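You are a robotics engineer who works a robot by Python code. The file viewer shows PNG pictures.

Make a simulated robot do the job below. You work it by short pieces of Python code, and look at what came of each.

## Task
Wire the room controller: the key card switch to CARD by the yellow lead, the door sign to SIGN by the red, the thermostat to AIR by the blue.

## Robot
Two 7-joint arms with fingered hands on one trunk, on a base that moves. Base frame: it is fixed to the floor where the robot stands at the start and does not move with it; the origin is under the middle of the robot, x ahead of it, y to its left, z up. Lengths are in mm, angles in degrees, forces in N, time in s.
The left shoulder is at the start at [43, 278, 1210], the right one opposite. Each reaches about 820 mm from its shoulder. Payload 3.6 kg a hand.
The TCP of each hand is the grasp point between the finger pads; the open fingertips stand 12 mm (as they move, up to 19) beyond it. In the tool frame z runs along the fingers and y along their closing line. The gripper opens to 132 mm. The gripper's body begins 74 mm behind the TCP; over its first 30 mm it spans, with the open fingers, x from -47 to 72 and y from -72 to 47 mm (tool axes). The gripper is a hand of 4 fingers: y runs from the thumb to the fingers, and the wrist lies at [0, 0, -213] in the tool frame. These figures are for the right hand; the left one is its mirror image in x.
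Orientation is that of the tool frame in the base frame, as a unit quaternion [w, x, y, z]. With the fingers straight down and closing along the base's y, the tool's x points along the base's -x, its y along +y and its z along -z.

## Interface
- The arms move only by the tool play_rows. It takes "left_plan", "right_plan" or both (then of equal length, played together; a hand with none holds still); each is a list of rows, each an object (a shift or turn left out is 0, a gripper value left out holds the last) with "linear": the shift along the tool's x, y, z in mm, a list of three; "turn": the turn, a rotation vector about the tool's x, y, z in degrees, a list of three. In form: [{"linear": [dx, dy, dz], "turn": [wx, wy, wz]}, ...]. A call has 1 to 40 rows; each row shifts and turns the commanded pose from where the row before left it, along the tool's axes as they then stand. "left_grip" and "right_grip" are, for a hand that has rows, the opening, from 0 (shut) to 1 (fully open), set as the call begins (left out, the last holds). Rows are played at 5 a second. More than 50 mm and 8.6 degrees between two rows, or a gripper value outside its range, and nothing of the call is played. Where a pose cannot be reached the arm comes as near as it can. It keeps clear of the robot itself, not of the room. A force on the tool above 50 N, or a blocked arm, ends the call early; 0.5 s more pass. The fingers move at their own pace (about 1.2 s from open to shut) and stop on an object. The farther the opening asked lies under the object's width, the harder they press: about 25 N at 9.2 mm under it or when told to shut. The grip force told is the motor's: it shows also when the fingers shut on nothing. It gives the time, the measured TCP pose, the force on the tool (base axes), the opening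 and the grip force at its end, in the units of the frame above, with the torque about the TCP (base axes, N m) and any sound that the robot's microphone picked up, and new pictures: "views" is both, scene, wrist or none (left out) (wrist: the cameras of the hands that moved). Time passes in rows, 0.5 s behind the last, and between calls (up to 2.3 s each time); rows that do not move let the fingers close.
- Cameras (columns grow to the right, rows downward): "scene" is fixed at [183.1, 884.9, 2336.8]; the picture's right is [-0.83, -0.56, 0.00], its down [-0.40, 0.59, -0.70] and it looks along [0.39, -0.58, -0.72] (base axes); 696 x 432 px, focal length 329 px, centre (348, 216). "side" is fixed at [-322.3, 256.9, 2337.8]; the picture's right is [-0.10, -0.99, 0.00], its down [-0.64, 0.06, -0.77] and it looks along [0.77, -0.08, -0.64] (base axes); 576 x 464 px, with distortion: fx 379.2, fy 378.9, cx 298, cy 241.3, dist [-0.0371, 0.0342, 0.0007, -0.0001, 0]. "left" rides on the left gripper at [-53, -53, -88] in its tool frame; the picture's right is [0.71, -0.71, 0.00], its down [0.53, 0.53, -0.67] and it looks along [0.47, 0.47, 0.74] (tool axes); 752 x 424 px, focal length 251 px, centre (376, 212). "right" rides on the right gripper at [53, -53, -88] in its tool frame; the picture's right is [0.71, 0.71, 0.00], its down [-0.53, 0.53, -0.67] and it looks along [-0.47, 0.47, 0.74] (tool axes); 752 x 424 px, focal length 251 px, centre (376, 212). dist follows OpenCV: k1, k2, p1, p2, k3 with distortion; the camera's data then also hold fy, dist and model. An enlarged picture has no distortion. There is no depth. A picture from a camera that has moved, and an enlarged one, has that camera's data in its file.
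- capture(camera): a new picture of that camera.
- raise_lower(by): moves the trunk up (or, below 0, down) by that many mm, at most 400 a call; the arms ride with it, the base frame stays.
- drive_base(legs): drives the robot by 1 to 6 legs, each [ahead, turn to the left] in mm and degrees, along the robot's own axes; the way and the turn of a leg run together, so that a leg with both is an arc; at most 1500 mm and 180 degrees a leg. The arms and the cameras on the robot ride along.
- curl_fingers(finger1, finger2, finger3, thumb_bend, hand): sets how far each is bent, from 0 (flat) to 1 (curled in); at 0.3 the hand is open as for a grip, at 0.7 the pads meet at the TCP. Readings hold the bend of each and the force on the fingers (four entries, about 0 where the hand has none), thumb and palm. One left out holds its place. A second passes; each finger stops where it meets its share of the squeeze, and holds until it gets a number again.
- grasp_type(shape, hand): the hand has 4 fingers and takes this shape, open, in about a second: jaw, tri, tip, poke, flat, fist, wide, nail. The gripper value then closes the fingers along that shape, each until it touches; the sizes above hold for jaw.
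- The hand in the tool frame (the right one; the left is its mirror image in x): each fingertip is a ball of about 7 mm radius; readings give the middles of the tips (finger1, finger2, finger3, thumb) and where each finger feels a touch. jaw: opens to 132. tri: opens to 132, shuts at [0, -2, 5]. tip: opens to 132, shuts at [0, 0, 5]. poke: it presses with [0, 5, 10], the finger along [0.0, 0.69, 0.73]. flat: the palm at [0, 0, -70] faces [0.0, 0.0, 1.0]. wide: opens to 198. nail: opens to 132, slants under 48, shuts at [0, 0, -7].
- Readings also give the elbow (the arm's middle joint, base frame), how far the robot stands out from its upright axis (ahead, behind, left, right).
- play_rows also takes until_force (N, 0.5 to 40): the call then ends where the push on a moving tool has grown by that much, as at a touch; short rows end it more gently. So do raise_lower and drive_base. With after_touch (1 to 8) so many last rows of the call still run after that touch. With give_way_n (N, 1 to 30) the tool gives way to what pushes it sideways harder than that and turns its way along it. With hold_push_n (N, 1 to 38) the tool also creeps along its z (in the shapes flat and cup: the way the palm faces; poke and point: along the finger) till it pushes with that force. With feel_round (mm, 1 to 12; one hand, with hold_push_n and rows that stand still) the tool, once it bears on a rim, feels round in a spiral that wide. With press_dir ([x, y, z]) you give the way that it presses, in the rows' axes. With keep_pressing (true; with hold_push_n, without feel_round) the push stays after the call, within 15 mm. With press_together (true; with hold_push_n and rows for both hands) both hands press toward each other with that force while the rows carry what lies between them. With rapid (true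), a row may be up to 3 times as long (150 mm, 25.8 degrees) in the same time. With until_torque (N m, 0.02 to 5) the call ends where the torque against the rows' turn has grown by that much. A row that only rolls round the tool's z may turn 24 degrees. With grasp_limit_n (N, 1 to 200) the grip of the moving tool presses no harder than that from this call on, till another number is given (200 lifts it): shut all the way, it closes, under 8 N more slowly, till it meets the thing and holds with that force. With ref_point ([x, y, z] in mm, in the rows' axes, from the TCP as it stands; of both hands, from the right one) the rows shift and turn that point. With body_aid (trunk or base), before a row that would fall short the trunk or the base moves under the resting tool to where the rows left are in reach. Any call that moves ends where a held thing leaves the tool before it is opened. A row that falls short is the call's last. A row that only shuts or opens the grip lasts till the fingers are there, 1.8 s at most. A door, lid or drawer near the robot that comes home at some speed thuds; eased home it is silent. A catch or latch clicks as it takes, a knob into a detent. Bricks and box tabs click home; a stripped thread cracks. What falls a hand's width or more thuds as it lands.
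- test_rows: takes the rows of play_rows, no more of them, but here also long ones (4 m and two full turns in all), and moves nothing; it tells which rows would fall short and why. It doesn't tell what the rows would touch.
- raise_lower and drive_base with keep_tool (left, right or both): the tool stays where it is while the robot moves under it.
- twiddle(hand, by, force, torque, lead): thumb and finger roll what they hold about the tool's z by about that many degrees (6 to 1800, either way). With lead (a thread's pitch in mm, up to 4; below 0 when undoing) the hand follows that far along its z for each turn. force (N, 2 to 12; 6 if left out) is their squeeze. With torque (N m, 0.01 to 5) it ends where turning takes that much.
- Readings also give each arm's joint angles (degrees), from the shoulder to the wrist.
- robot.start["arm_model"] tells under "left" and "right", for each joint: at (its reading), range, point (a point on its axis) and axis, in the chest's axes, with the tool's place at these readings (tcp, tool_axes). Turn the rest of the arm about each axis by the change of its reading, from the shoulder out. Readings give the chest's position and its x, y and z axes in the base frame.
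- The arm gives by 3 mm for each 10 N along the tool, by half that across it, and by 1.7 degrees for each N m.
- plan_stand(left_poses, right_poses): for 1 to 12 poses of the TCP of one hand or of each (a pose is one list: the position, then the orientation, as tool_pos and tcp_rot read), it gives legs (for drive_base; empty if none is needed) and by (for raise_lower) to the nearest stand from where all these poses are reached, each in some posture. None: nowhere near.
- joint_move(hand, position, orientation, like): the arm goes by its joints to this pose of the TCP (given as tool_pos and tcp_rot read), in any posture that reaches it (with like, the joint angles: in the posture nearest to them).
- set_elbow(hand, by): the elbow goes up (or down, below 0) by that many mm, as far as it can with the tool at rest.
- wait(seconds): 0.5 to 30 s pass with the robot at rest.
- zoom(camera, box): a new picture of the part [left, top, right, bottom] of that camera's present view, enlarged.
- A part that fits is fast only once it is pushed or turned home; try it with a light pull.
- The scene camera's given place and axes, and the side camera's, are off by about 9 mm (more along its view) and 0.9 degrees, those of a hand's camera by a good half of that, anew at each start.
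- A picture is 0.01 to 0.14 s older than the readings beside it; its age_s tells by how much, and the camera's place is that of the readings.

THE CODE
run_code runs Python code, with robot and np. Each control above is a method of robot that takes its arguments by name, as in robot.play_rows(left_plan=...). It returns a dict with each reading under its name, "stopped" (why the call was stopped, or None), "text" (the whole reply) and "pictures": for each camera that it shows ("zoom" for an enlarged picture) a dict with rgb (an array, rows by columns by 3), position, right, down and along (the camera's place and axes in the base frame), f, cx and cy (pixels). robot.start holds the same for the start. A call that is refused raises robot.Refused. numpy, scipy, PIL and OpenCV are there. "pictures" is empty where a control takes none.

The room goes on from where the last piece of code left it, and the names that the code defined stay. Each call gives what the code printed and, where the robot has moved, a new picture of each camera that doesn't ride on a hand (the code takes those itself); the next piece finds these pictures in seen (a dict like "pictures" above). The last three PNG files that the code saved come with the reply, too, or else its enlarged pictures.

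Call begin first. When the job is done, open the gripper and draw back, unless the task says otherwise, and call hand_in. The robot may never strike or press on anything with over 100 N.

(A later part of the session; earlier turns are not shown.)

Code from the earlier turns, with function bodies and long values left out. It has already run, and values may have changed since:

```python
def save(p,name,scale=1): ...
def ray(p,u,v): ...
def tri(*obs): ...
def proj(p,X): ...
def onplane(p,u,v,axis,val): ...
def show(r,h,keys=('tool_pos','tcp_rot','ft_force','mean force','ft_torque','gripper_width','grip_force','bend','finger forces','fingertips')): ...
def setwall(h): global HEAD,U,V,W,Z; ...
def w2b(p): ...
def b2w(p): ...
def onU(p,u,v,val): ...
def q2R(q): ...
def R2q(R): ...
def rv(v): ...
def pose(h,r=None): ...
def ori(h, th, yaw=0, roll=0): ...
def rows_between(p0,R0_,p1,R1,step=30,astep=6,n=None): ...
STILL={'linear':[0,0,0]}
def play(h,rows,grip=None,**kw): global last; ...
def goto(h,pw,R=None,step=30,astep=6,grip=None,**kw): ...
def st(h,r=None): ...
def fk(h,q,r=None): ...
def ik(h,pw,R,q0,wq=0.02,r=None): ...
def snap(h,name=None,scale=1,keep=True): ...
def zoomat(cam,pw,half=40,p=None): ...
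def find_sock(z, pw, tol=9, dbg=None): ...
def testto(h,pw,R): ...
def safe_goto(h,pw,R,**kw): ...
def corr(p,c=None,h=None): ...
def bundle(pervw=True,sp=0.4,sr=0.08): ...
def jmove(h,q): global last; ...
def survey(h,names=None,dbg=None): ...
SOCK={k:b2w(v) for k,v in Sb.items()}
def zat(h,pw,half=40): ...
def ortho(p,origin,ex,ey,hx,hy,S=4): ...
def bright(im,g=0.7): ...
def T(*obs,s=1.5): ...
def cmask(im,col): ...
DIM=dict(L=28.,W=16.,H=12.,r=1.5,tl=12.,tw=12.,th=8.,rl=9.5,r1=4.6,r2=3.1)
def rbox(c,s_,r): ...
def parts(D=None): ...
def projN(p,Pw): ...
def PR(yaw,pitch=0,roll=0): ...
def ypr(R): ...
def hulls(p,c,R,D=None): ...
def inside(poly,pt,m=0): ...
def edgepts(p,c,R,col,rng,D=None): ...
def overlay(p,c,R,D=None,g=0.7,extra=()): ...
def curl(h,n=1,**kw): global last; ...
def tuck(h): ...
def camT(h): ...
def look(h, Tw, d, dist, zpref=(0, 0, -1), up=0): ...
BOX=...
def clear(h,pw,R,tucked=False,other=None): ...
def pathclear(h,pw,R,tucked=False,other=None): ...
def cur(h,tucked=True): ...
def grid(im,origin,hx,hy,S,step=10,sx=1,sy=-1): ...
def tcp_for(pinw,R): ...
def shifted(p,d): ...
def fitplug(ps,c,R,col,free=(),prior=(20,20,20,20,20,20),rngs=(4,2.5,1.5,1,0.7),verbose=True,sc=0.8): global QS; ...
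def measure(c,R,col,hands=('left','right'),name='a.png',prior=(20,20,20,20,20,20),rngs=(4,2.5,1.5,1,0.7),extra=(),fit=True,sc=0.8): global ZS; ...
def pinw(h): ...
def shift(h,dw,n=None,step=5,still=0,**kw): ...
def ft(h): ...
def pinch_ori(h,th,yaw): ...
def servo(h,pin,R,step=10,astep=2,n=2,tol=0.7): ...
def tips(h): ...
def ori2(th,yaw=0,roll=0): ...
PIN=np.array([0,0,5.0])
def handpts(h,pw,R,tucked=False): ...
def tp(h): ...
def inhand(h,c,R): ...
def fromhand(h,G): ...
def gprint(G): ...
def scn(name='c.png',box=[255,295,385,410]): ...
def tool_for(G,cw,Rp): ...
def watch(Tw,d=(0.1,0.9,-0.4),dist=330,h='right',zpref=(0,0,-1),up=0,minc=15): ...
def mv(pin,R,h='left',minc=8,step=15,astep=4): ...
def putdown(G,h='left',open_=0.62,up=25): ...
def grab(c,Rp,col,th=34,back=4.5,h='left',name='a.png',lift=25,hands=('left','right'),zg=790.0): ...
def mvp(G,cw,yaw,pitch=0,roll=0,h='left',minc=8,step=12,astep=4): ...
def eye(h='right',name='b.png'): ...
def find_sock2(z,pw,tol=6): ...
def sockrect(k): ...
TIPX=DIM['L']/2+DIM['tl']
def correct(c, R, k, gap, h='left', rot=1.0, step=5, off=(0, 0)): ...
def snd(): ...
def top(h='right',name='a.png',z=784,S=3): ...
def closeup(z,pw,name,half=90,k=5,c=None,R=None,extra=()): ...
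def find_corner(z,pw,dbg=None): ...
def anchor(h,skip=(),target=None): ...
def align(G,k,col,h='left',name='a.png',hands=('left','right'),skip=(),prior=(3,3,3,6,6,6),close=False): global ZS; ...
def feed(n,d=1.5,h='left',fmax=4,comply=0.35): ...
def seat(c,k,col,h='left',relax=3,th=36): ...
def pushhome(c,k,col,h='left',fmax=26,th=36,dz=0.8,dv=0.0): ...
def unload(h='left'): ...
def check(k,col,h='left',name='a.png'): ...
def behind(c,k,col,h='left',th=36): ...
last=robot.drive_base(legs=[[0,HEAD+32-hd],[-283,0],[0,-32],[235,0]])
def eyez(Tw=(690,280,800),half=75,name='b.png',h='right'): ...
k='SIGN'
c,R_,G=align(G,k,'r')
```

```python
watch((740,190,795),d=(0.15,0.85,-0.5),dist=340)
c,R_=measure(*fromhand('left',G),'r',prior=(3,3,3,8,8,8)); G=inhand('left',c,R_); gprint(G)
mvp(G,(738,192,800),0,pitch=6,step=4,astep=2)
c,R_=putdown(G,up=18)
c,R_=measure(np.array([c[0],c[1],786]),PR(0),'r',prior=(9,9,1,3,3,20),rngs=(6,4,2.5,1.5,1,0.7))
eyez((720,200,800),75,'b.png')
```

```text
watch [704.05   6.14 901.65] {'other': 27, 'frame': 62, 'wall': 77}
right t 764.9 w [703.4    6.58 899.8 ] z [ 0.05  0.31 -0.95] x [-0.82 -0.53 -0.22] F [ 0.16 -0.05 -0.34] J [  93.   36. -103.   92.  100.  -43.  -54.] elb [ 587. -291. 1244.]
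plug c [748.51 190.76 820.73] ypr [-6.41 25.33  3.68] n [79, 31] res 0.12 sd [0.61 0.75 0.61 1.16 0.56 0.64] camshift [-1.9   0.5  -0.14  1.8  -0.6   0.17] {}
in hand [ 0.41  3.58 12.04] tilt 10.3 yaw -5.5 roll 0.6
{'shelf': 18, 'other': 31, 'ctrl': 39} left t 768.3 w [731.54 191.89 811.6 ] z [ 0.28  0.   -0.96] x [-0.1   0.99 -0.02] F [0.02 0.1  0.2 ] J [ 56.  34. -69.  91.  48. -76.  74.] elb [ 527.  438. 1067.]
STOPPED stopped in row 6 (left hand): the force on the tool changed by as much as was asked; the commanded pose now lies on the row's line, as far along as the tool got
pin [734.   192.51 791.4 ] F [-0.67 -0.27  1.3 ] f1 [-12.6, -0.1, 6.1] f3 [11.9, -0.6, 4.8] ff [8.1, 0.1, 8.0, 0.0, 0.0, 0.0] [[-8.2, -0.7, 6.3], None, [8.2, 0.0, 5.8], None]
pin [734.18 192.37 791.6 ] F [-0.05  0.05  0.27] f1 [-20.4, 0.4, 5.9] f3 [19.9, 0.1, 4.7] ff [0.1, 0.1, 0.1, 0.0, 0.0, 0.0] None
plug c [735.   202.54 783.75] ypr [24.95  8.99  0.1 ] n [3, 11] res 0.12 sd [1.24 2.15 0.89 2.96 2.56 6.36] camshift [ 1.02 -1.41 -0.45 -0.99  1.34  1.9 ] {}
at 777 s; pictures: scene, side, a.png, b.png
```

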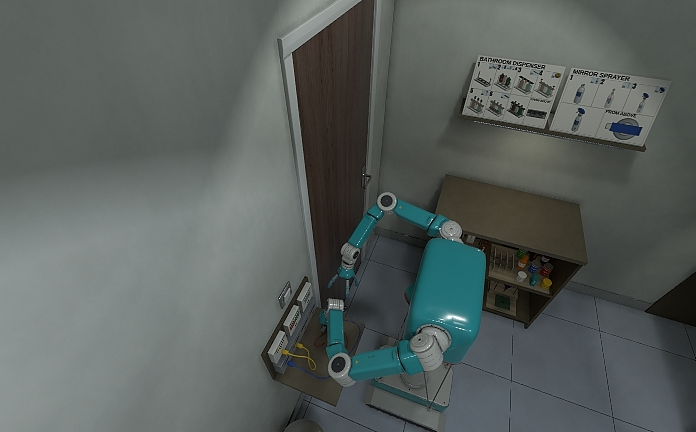

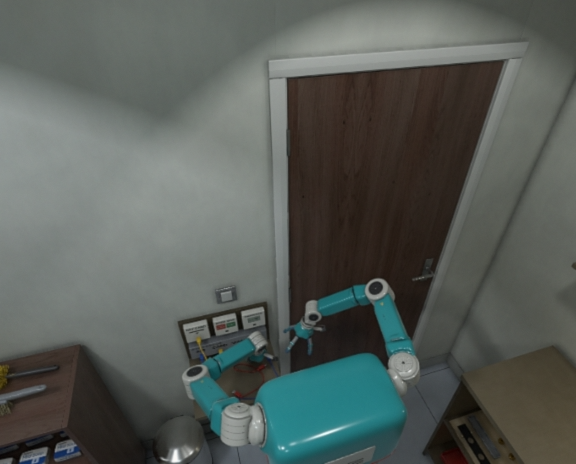

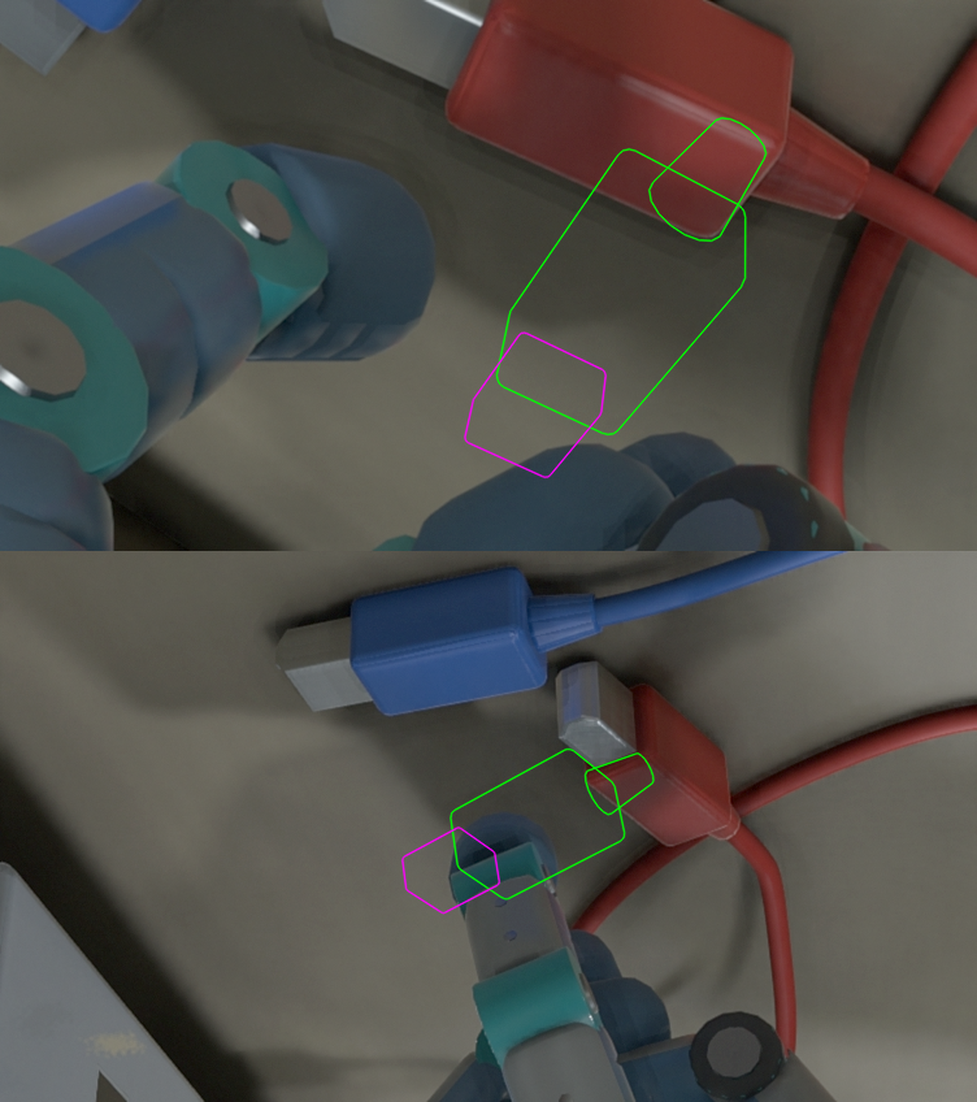

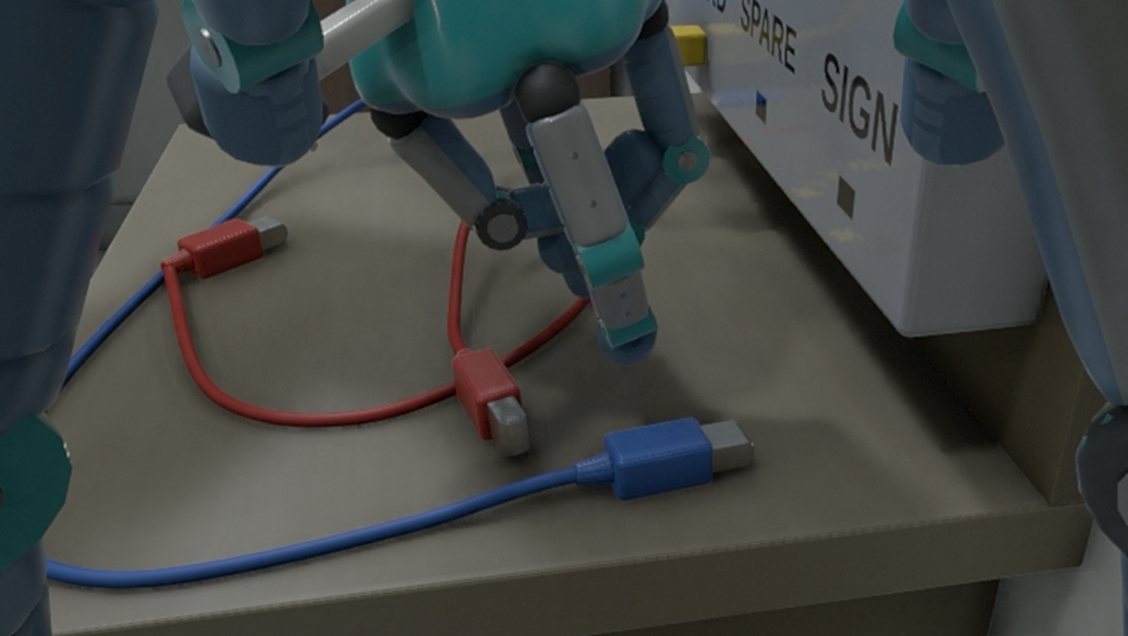

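```python
print(DIM, TIPX)
shift('left',(0,0,35),step=8,still=2)
for roll in (0,90,-90):
    c,R_=measure(np.array([706,180,787]),PR(285,0,roll),'r',prior=(9,9,3,20,20,20),rngs=(8,6,4,2.5,1.5,1,0.7),name='a.png' if roll==90 else None)
eyez((700,200,795),55,'b.png')
```

```text
{'L': np.float64(28.155724810544108), 'W': np.float64(16.00536786904047), 'H': np.float64(13.722405696228476), 'r': 1.5, 'tl': 13.0, 'tw': 12.0, 'th': 8.0, 'rl': np.float64(9.794949086976434), 'r1': np.float64(4.499451025684757), 'r2': np.float64(3.065523516553059)} 27.077862405272054
plug c [703.79 182.99 790.61] ypr [-69.96  33.89   4.56] n [4, 27] res 0.12 sd [0.86 2.04 1.61 2.28 0.91 1.82] camshift [ 0.35  0.32  0.23 -0.32 -0.36 -0.54] {}
plug c [711.06 179.46 786.82] ypr [-53.21 -45.33  98.85] n [0, 11] res 0.04 sd [ 1.33  4.63  2.63 16.46  8.76  6.19] camshift [-0.    0.    0.   -0.04  0.    0.01] {}
plug c [710.96 179.34 786.8 ] ypr [-55.05 -45.69 -80.28] n [0, 10] res 0.03 sd [ 1.33  4.65  2.63 15.41  8.37  5.64] camshift [-0.   -0.    0.   -0.04  0.01  0.01] {}
at 779 s; pictures: scene, side, a.png, b.png
```

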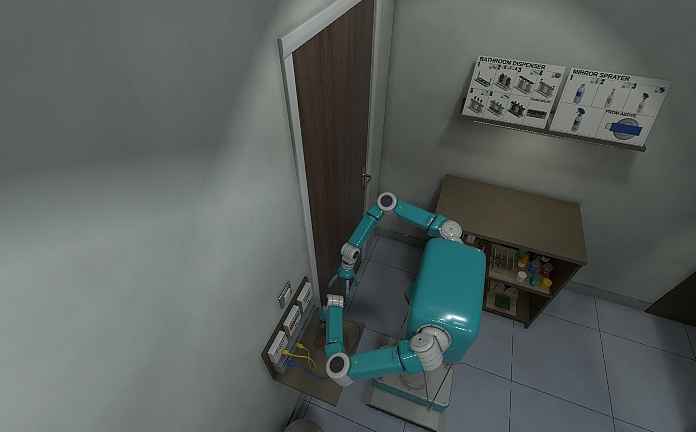

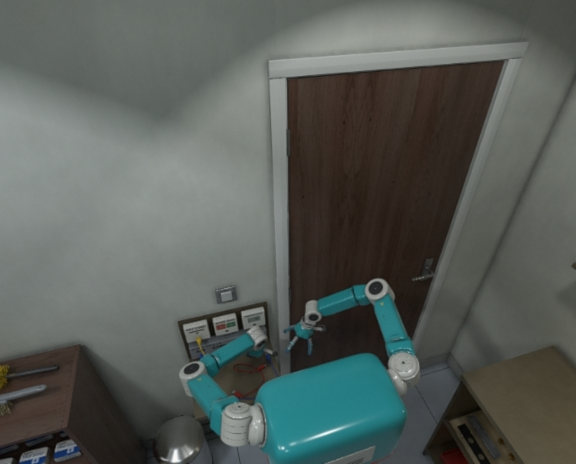

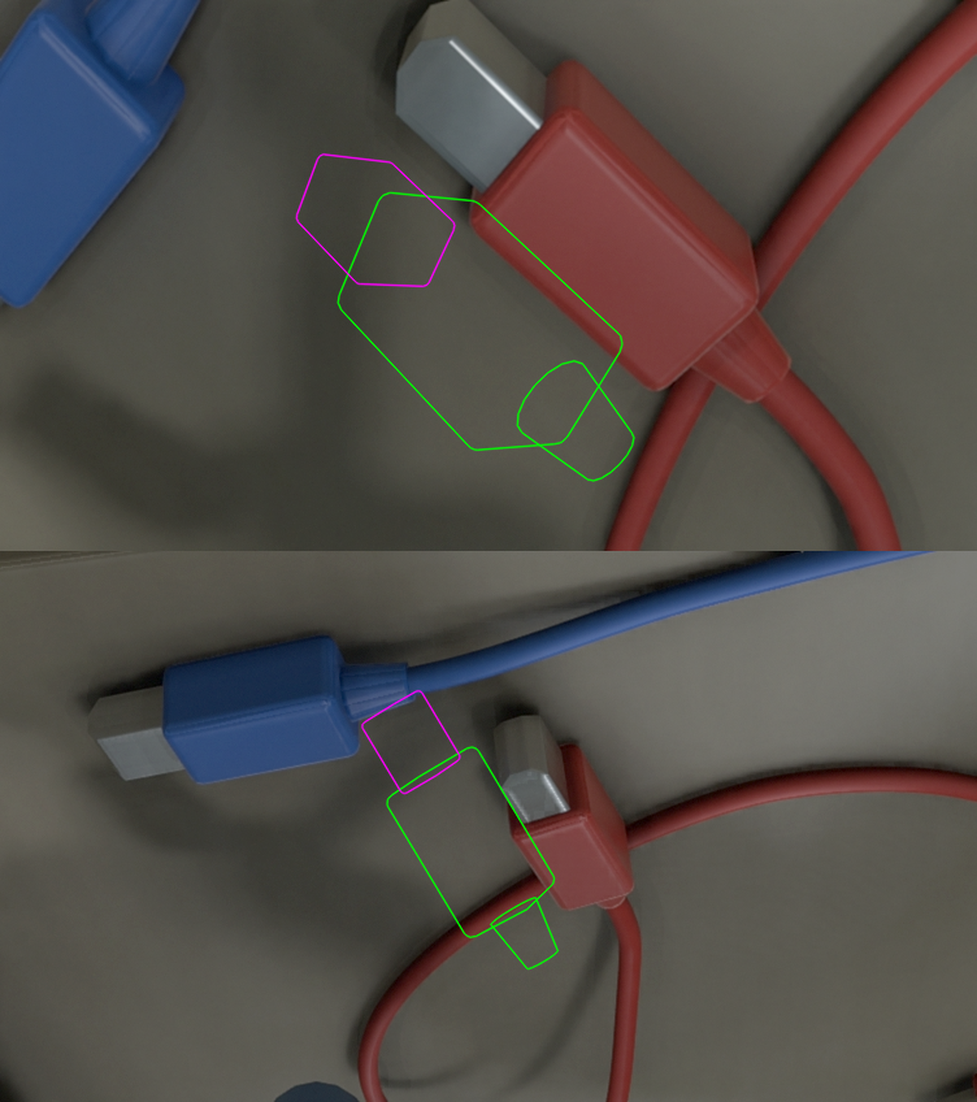

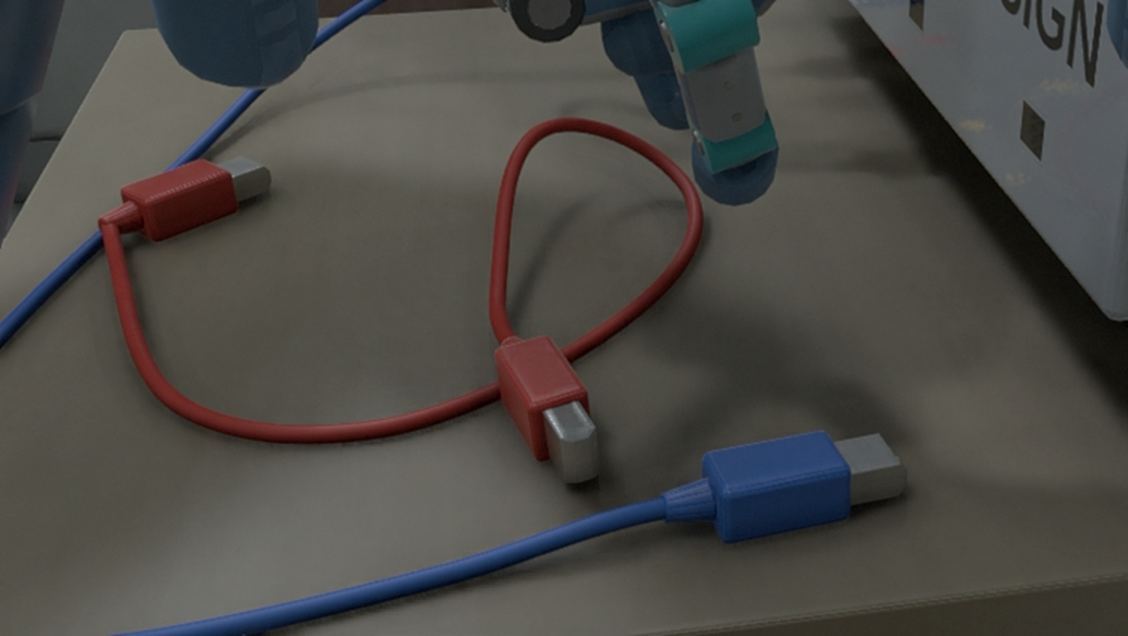

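```python
def rayw(p,px):
    d=p['along']+(px[0]-p['cx'])/p['f']*p['right']+(px[1]-p['cy'])/p['f']*p['down']
    return np.array(p['position']),d/np.linalg.norm(d)
def tri2(zs,pxs):
    A=np.zeros((3,3));b=np.zeros(3)
    for z,px in zip(zs,pxs):
        o,d=rayw(z,px);M=np.eye(3)-np.outer(d,d);A+=M;b+=M@o
    return b2w(np.linalg.solve(A,b))
t_=tri2(ZS,[(428/1.3,48/1.3),(520/1.3,(750-551)/1.3)]); b_=tri2(ZS,[(770/1.3,382/1.3),(612/1.3,(900-551)/1.3)])
print(t_,b_,np.linalg.norm(t_-b_))
```

```text
[700.53 154.25 786.35] [688.1  203.19 787.12] 50.500465899613964
at 779 s; pictures: none, as the robot has not moved
```

```python
c,R_=measure(np.array([694,180.4,787]),PR(284,0,90),'r',prior=(4,4,2,8,8,8),rngs=(3,2.5,1.5,1,0.7))
print(BOX); print(PIN)
print(last.get('left_fingertips'), last.get('right_fingertips'), [k for k in last])
```

```text
plug c [694.11 179.45 786.65] ypr [-75.92   1.28  92.65] n [78, 53] res 0.03 sd [0.57 0.8  0.78 0.51 0.24 0.68] camshift [ 0.13  0.16 -0.45 -0.13 -0.13  0.5 ] {}
{'shelf': ((555, 105, 760), (860, 500, 779)), 'ctrl': ((800.5, 125, 815), (860, 475, 900)), 'dev': ((814.4, 120, 925), (860, 480, 1025)), 'board': ((838, 105, 779), (860, 500, 1045)), 'wall': ((850, -2000, 0), (900, 2000, 3000)), 'frame': ((835, -10, 0), (900, 90, 2100)), 'switch': ((835, 230, 1090), (860, 340, 1200)), 'cab': ((500, 855, 0), (860, 1700, 1080))}
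[0. 0. 5.]
[[-20.3, 0.7, 4.7], [-0.1, -8.0, -21.6], [19.9, 0.1, 4.7], [-0.2, 22.6, -37.7]] [[71.8, -0.2, 4.9], [0.4, 73.3, 4.7], [-73.1, -0.4, 4.6], [-0.2, -73.4, 6.3]] ['stopped', 'text', 'time_s', 'left_tool_pos', 'left_tcp_rot', 'left_ft_force', 'left_mean force', 'left_ft_torque', 'left_gripper_width', 'left_grip_force', 'left_shape', 'left_bend', 'left_finger forces', 'left_fingertips', 'left_joint angles', 'left_elbow', 'right_tool_pos', 'right_tcp_rot', 'right_ft_force', 'right_mean force', 'right_ft_torque', 'right_gripper_width', 'right_grip_force', 'right_shape', 'right_bend', 'right_finger forces', 'right_fingertips', 'right_joint angles', 'right_elbow', "left joints allow a turn about the tool's z of", 'trunk travel left (down, up)', 'robot x, y, heading', 'stands out', 'chest position', 'chest axes', 'pictures']
at 779 s; pictures: a.png
```

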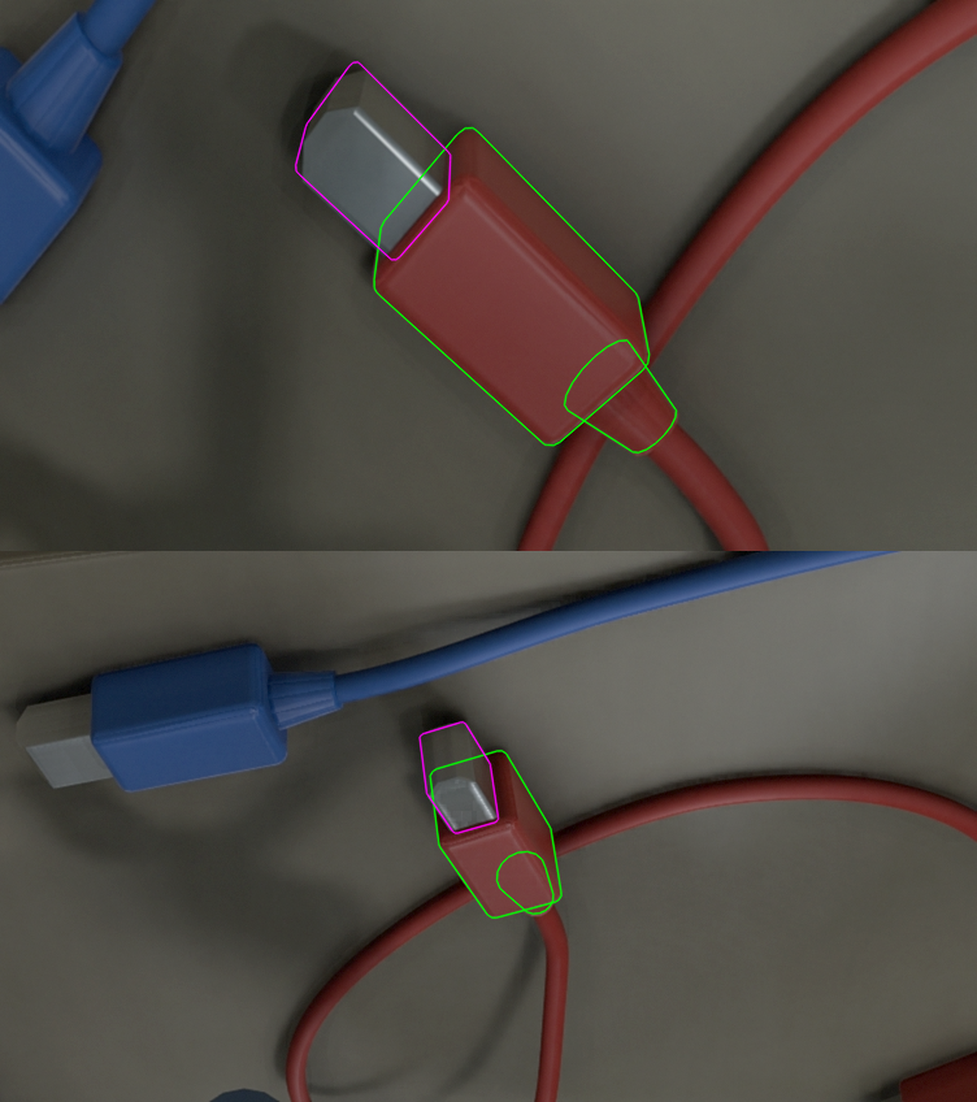

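```python
cR,RR=c,R_
mv([690,190,850],ori2(30,320),step=8,astep=3)
mv([692,186,830],ori2(36,284),step=8,astep=3)
mv([692,185,812],ori2(36,284),step=6)
cR,RR=measure(cR,RR,'r',prior=(3,3,1,4,4,4),rngs=(3,2,1.5,1,0.7))
```

```text
{'other': 28, 'ctrl': 38, 'shelf': 58} left t 782.5 w [687.08 191.98 854.2 ] z [ 0.38 -0.32 -0.87] x [ 0.64  0.77 -0.  ] F [ 0.55  0.19 -0.2 ] J [ 55.  52. -74. 113.  47. -55.  40.] elb [ 494.  521. 1105.]
{'shelf': 43, 'ctrl': 57, 'dev': 87} left t 785.4 w [692.2  188.23 834.1 ] z [ 0.14 -0.57 -0.81] x [ 0.97  0.24 -0.  ] F [-0.84  0.38 -0.2 ] J [ 59.  53. -81.  98.  90. -35. -29.] elb [ 499.  519. 1123.]
{'shelf': 25, 'ctrl': 56, 'dev': 86} left t 787.4 w [690.89 187.79 815.7 ] z [ 0.14 -0.57 -0.81] x [ 0.97  0.24 -0.  ] F [-0.66  0.24  0.3 ] J [ 58.  52. -83.  96.  90. -33. -30.] elb [ 499.  516. 1114.]
plug c [694.09 178.17 786.73] ypr [-75.94   1.03  92.89] n [78, 50] res 0.04 sd [0.57 0.71 0.53 0.49 0.25 0.41] camshift [ 0.17  0.42 -0.06 -0.17 -0.33  0.01] {}
at 787 s; pictures: scene, side, a.png
```

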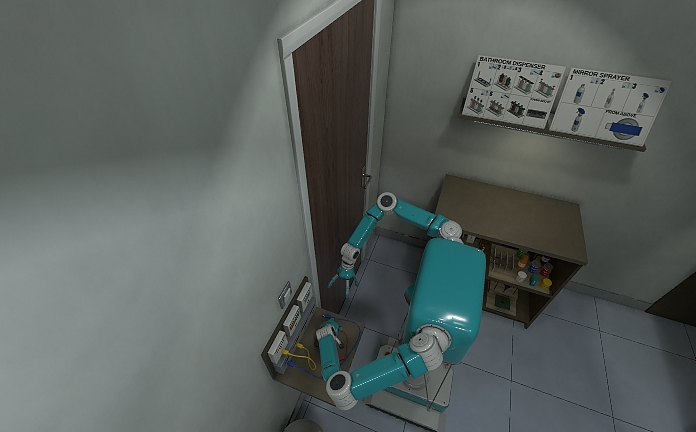

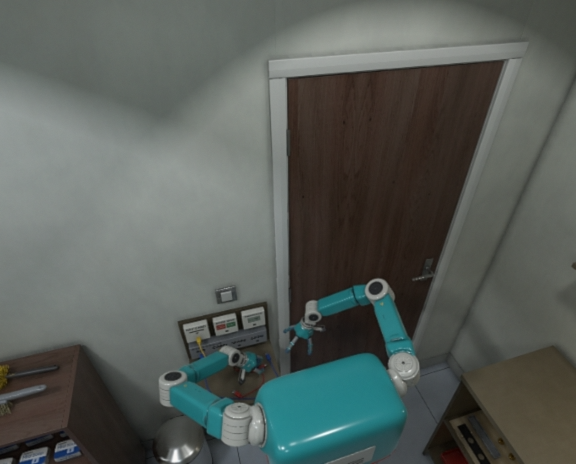

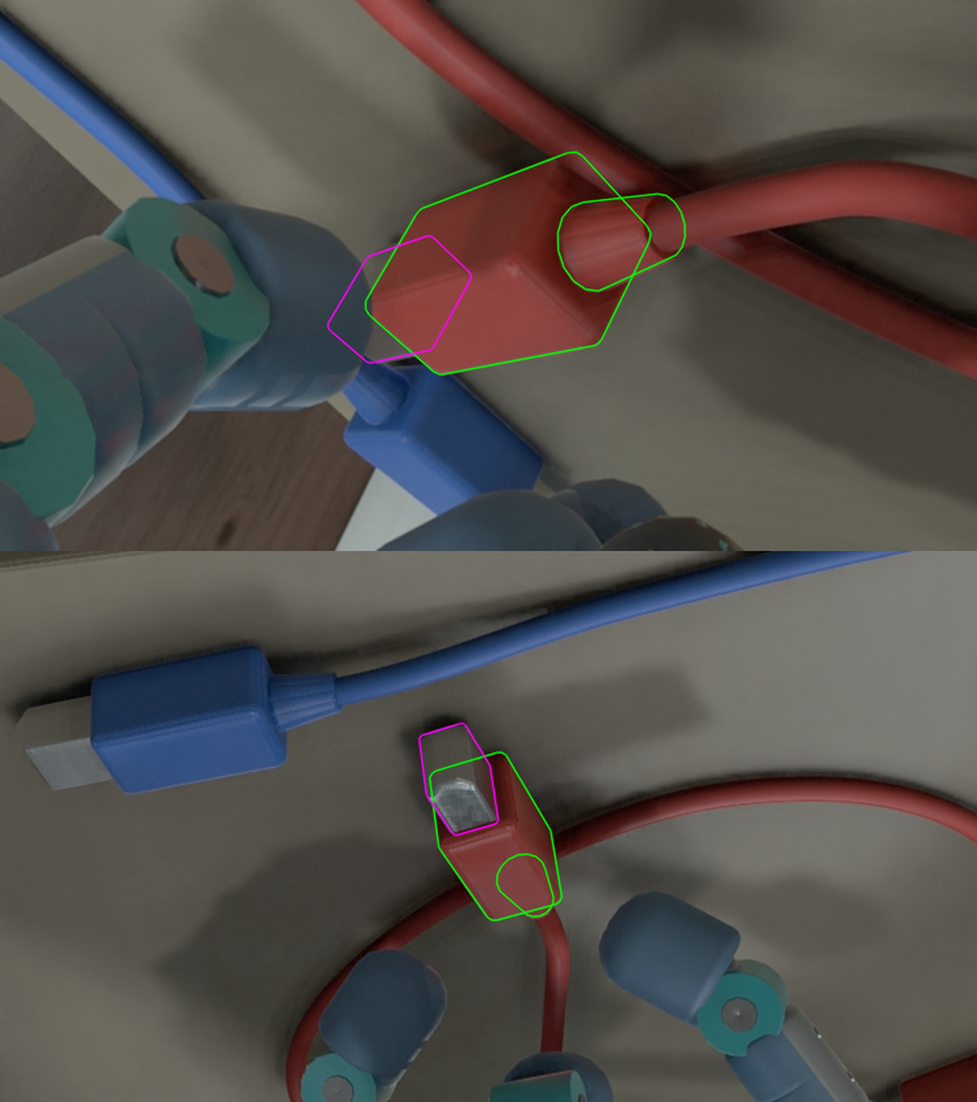

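```python
G=grab(cR,RR,'r',th=36,back=4.5,zg=790.4,lift=20)
eyez((700,200,805),60,'b.png')
```

```text
pin [692.09 183.51 801.15] want [692.99 182.53 801.  ]
est [692.84 182.32 790.39] pin [692.88 181.91 790.35] F [ 0.03 -0.31  0.11] f1 [-17.6, -0.1, 4.4] f3 [17.6, 0.4, 4.8] ff [0.1, 0.1, 0.0, 0.0, 0.0, 0.0] None
pin [692.88 181.91 790.35] F [ 0.06 -0.3  -0.14] f1 [-17.5, 0.2, 5.2] f3 [15.7, 0.0, 5.0] ff [0.0, 0.1, 0.0, 0.0, 0.0, 0.0] None
pin [692.88 181.91 790.35] F [ 0.13 -0.03  0.  ] f1 [-12.5, -0.1, 4.6] f3 [13.8, 0.3, 5.2] ff [0.0, 0.0, 0.2, 0.0, 0.0, 0.1] None
pin [692.88 181.91 790.35] F [ 0.07  0.17 -0.18] f1 [-10.6, 0.3, 3.6] f3 [10.9, 0.2, 3.9] ff [8.1, 0.0, 8.1, 0.0, 0.0, 0.0] [[-6.7, -0.4, 3.9], None, [6.4, 0.1, 4.0], None]
pin [692.32 181.21 811.25] F [-0.16 -0.22 -0.12] f1 [-10.6, 0.3, 3.6] f3 [12.2, -0.3, 3.9] ff [8.1, 0.1, 8.1, 0.1, 0.0, 0.0] [[-6.3, -0.2, 3.8], None, [6.5, -0.2, 4.6], None]
plug c [694.76 177.63 808.45] ypr [-76.49   2.38  91.5 ] n [44, 43] res 0.06 sd [0.59 0.79 0.6  0.67 0.45 0.46] camshift [-0.64  0.12 -0.08  0.55 -0.13  0.02] {}
in hand [1.53 1.64 9.65] tilt 34.1 yaw 0.5 roll 91.2
at 801 s; pictures: scene, side, a.png, b.png
```

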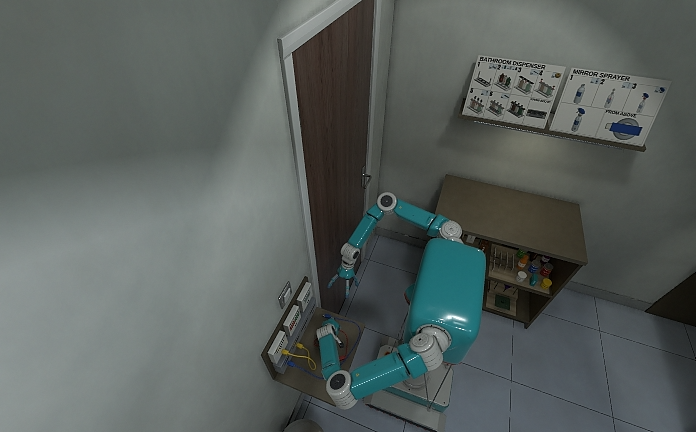

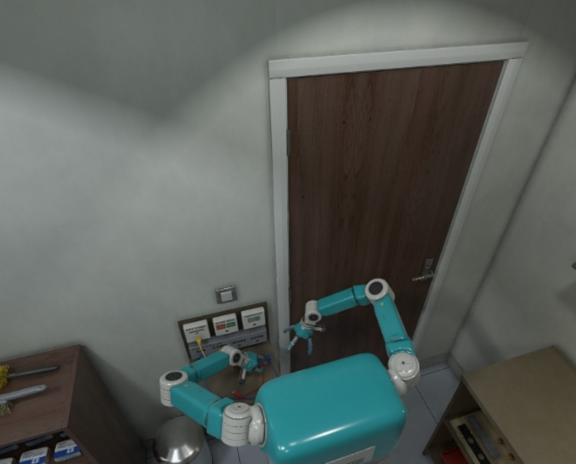

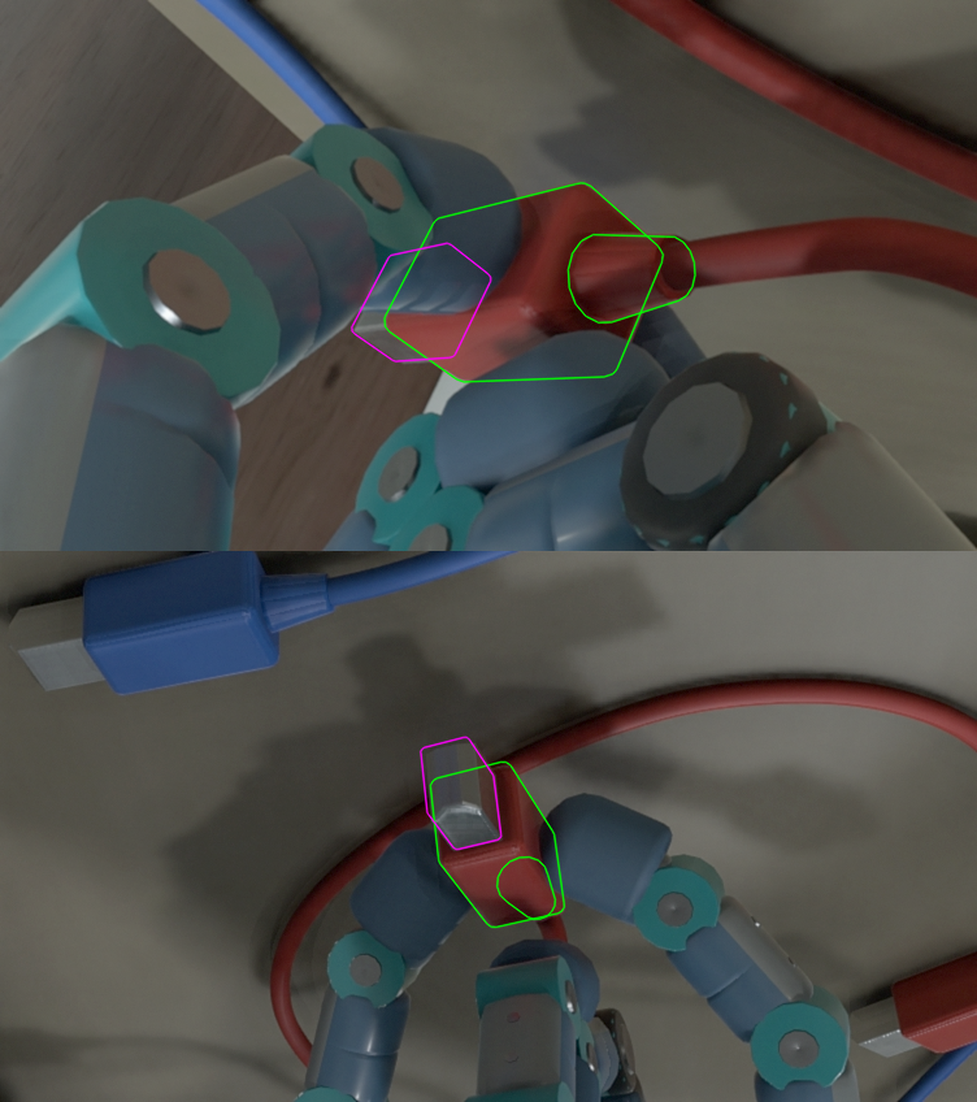

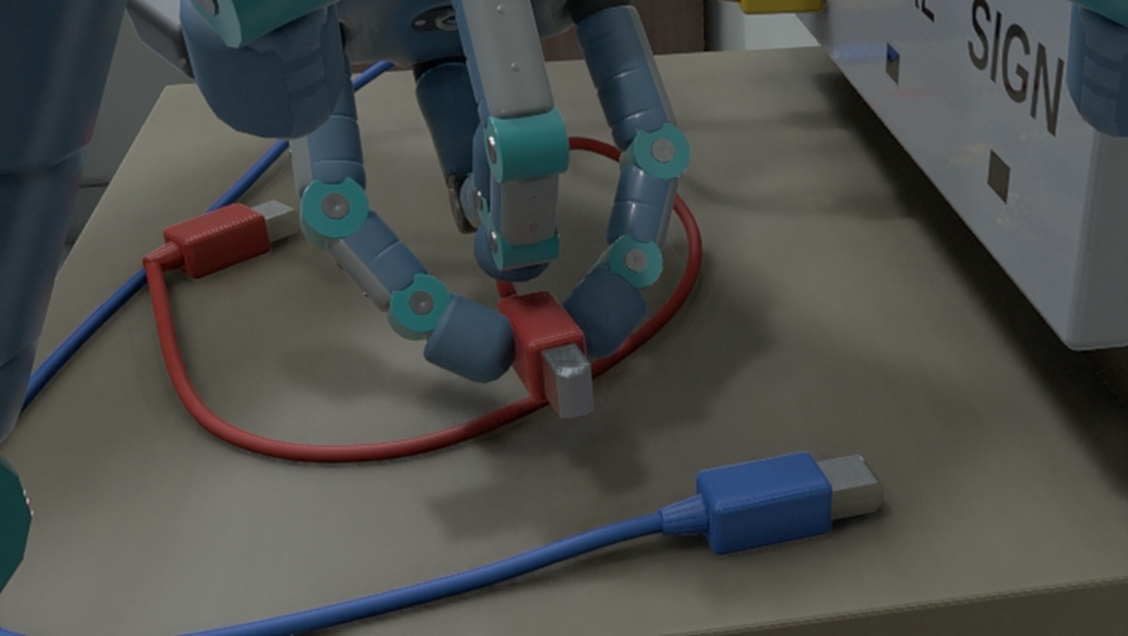

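```python
curl('right',1,finger1=0.6,finger2=0.6,finger3=0.6,thumb_bend=0.6); print(last['right_fingertips'],last['right_bend'])
RH0=W@np.c_[[-1,0,0],[0,0,1],[0,1,0]]; RH1=RH0@rv([0,0,90])
print(pathclear('right',[700,-10,880],RH0,False,cur('left')))
safe_goto('right',[700,-10,880],RH0,step=15,astep=5); st('right')
mvp(G,(700,150,862),270,roll=90,step=6,astep=2)
print(robot.test_rows(right_plan=rows_between(*pose('right'),w2b([700,124,862]),RH0,40,8)+[{'turn':[0,0,8]}]*12)['text'][:300])
goto('right',[700,85,862],RH0,step=10); play('right',[STILL]*2); st('right')
c,R_=measure(*fromhand('left',G),'r',prior=(3,3,3,6,6,6),rngs=(3,2,1.5,1,0.7)); G=inhand('left',c,R_); gprint(G)
save(bright(snap('right',keep=False)['rgb'],0.8),'b.png',1.5); scn('c.png',[275,275,405,390])
```

```text
[[28.9, -0.2, 9.5], [-0.6, 30.7, 8.3], [-30.7, 0.0, 9.4], [-0.1, -26.8, 8.4]] [0.55, 0.54, 0.54, 0.6]
{'frame': 53, 'wall': 68, 'ctrl': 79}
right t 805.5 w [700.9   -8.94 879.6 ] z [0. 1. 0.] x [-1.  0.  0.] F [-0.22 -0.57 -0.2 ] J [  32.   28.  -43.   67.  141.  -60. -106.] elb [ 455. -349.  970.]
{'shelf': 24, 'ctrl': 44, 'dev': 56} left t 808.1 w [698.52 158.45 869.5 ] z [-0.01 -0.55 -0.83] x [ 1.    0.   -0.02] F [-0.04  0.31  0.3 ] J [ 65.  48. -78.  92. 101. -48. -45.] elb [ 528.  489. 1137.]
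every row is in reach
right fingertips at the last pose, as now bent (base frame): [[658.0, 272.0, 885.0], [678.0, 277.0, 860.0], [654.0, 271.0, 839.0], [633.0, 268.0, 864.0]]
right t 811.3 w [696.76  85.1  862.4 ] z [-0.  1.  0.] x [-1. -0.  0.] F [ 0.3  -0.06  0.07] J [  36.   16.  -46.   58.  139.  -54. -109.] elb [ 470. -279.  962.]
plug c [699.95 149.37 861.39] ypr [-95.11   3.75  86.55] n [52, 44] res 0.14 sd [0.59 0.85 0.6  0.87 0.5  0.42] camshift [-1.05  0.2   1.6   1.13  0.05 -1.63] {}
in hand [ 0.42  4.88 11.26] tilt 28.5 yaw 4.0 roll 87.4
at 811 s; pictures: scene, side, a.png, b.png, c.png
```

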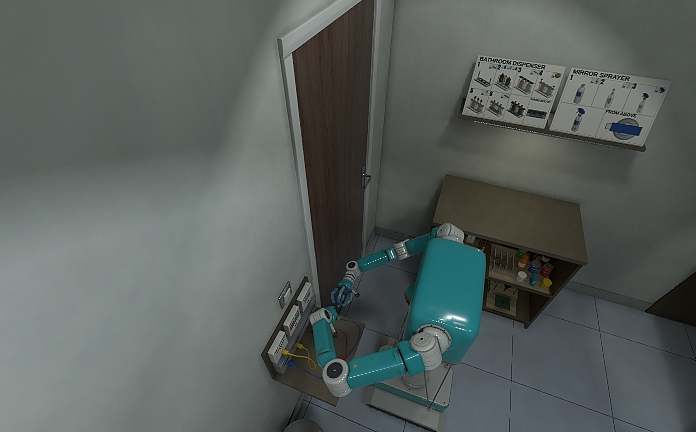

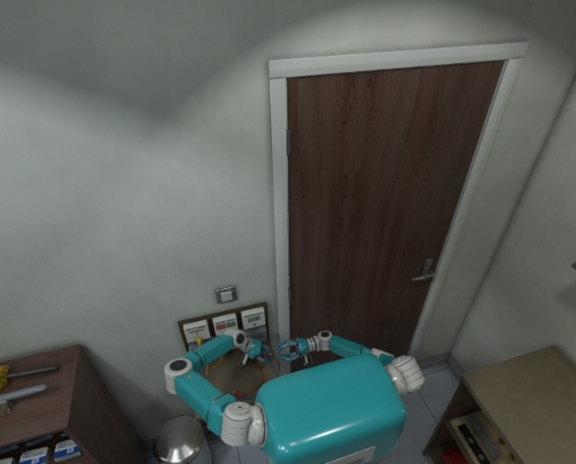

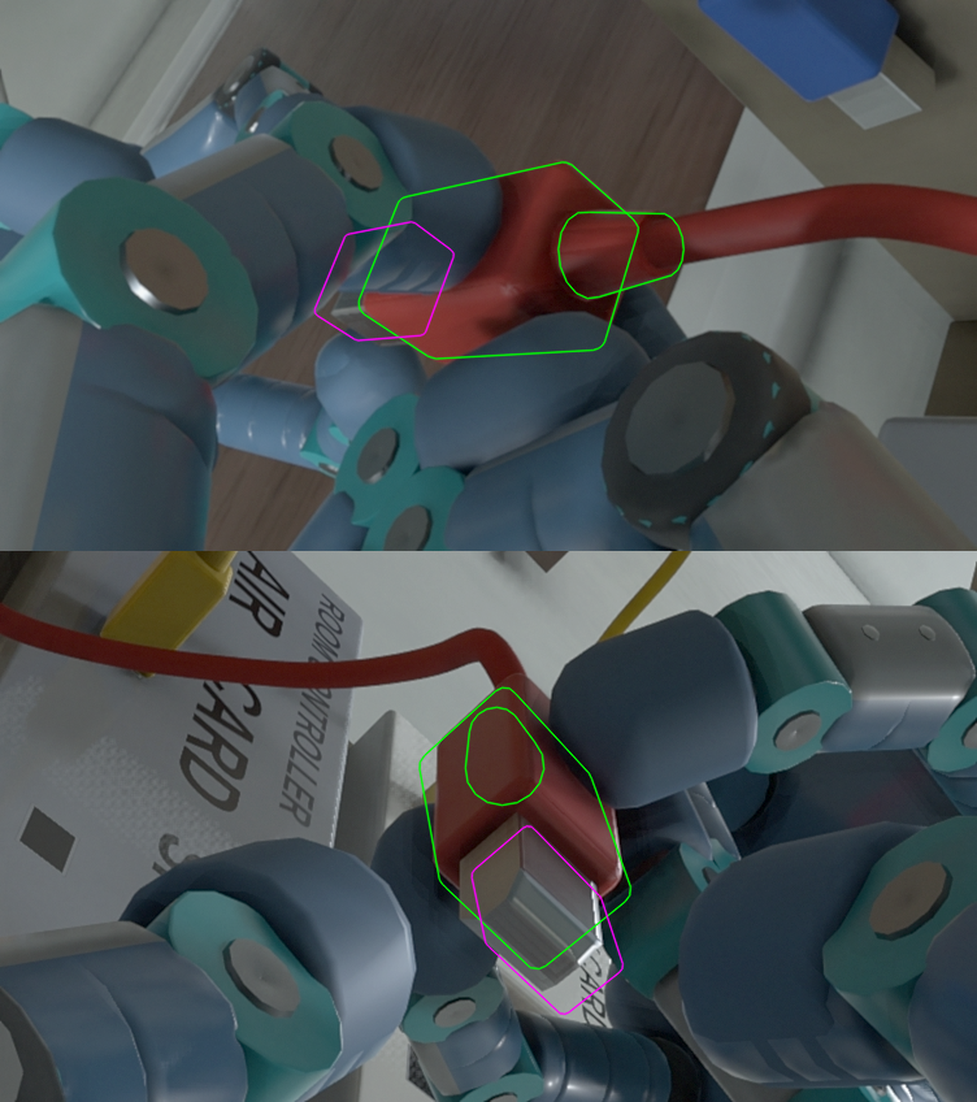

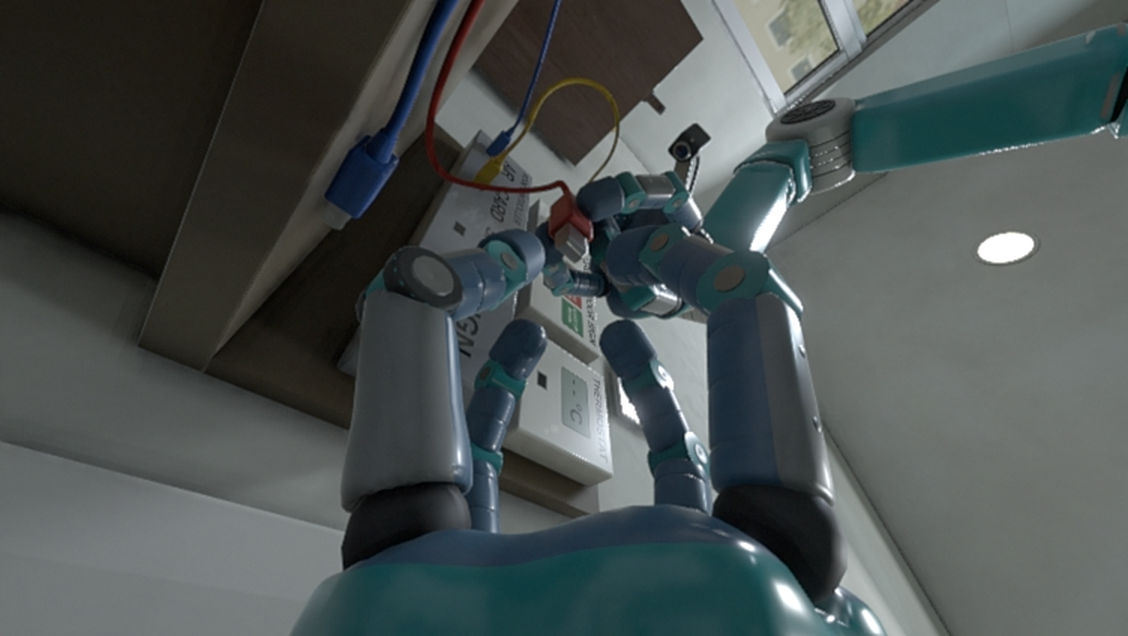

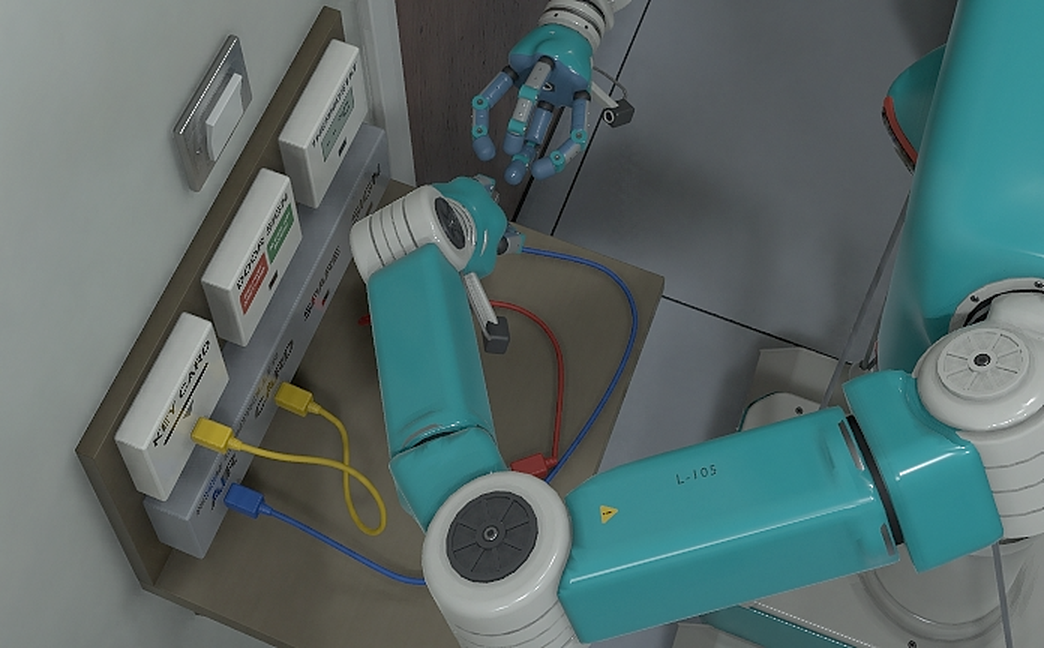

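```python
def meas2(cL,RL,dR=(0,0,0),name='a.png',prior=(2,2,2,4,4,4),rngs=(5,3,2,1.5,1,0.7)):
    # left camera is the reference; the right one may be shifted by some mm
    zs=[]
    for h in ('left','right'):
        p=corr(snap(h,keep=False));dep=(w2b(cL)-p['position'])@p['along']
        z=corr(zoomat(h,np.array(cL)+RL[:,0]*6,float(np.clip(32*251/dep,36,100)),p))
        if h=='right': z=dict(z);z['position']=z['position']+W@np.array(dR,float)
        zs.append(z)
    c,R,_=fitplug(zs,np.array(cL,float),RL,'r',prior=prior,rngs=rngs,sc=[0.1,4])
    d=np.array(dR)+W.T@(QS[1]['position']-zs[1]['position'])
    if name: save(np.vstack([overlay(z,c,R) for z in QS]),name,1.3)
    p,Rt=pose('right'); Rw=W.T@Rt
    print(' dR',d,'contact pt in right tool',Rw.T@(c+R[:,0]*21-(b2w(p)+d)),'plug axes in right tool',np.round(Rw.T@R,3).tolist())
    return c,R,d
c,R_,dR=meas2(np.array([700,150,862.]),PR(270,2,90),dR=(-2,0,-3))
```

```text
plug c [701.42 148.61 859.5 ] ypr [-95.25   4.32  86.09] n [50, 49] res 0.15 sd [0.35 0.52 0.28 0.95 0.51 0.43] camshift [-0.01  0.01  0.01  3.61 -3.1  -1.36] {}
 dR [ 1.61 -3.1  -4.36] contact pt in right tool [-1.36  3.03 45.75] plug axes in right tool [[0.096, -0.075, 0.993], [0.075, 0.995, 0.068], [-0.993, 0.068, 0.101]]
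at 811 s; pictures: a.png
```

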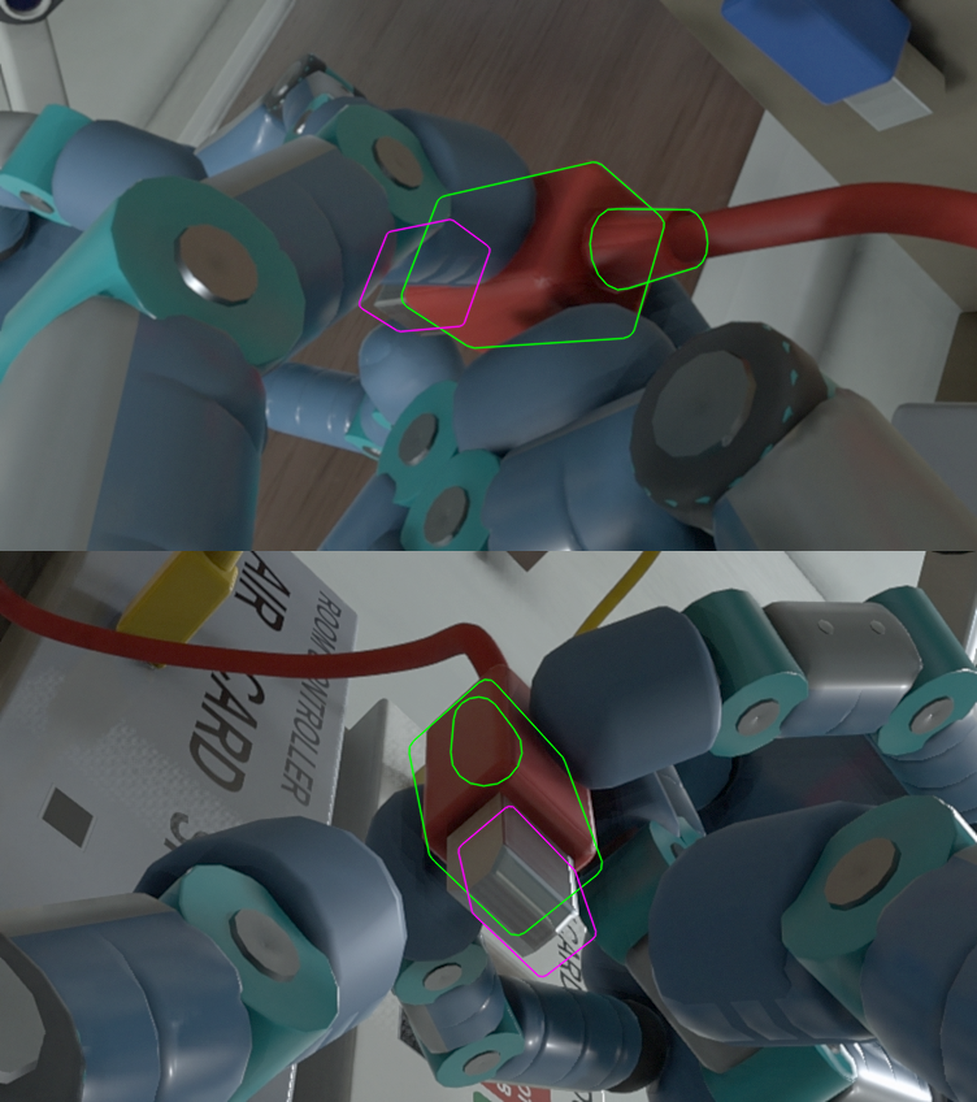

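```python
goto('right',[697,100,862],RH0,step=5); play('right',[STILL]*2); st('right')
p=corr(snap('right',keep=False)); zR=corr(zoomat('right',np.array([700,138,862.]),60,p))
p=corr(snap('left',keep=False)); zL=corr(zoomat('left',np.array([700,148,862.]),70,p))
save(bright(zR['rgb'],0.7),'a.png',2)
save(np.vstack([np.dstack([np.uint8(np.clip(cmask(z['rgb'],'r'),0,1)*255)]*3)//2+bright(z['rgb'],0.7)//2 for z in (zL,zR)]),'b.png',1.3)
```

```text
right t 812.7 w [697.59  99.54 861.8 ] z [0. 1. 0.] x [-1.  0. -0.] F [ 0.61  0.23 -0.06] J [  36.   14.  -46.   57.  138.  -53. -109.] elb [ 469. -268.  960.]
at 813 s; pictures: scene, side, a.png, b.png
```

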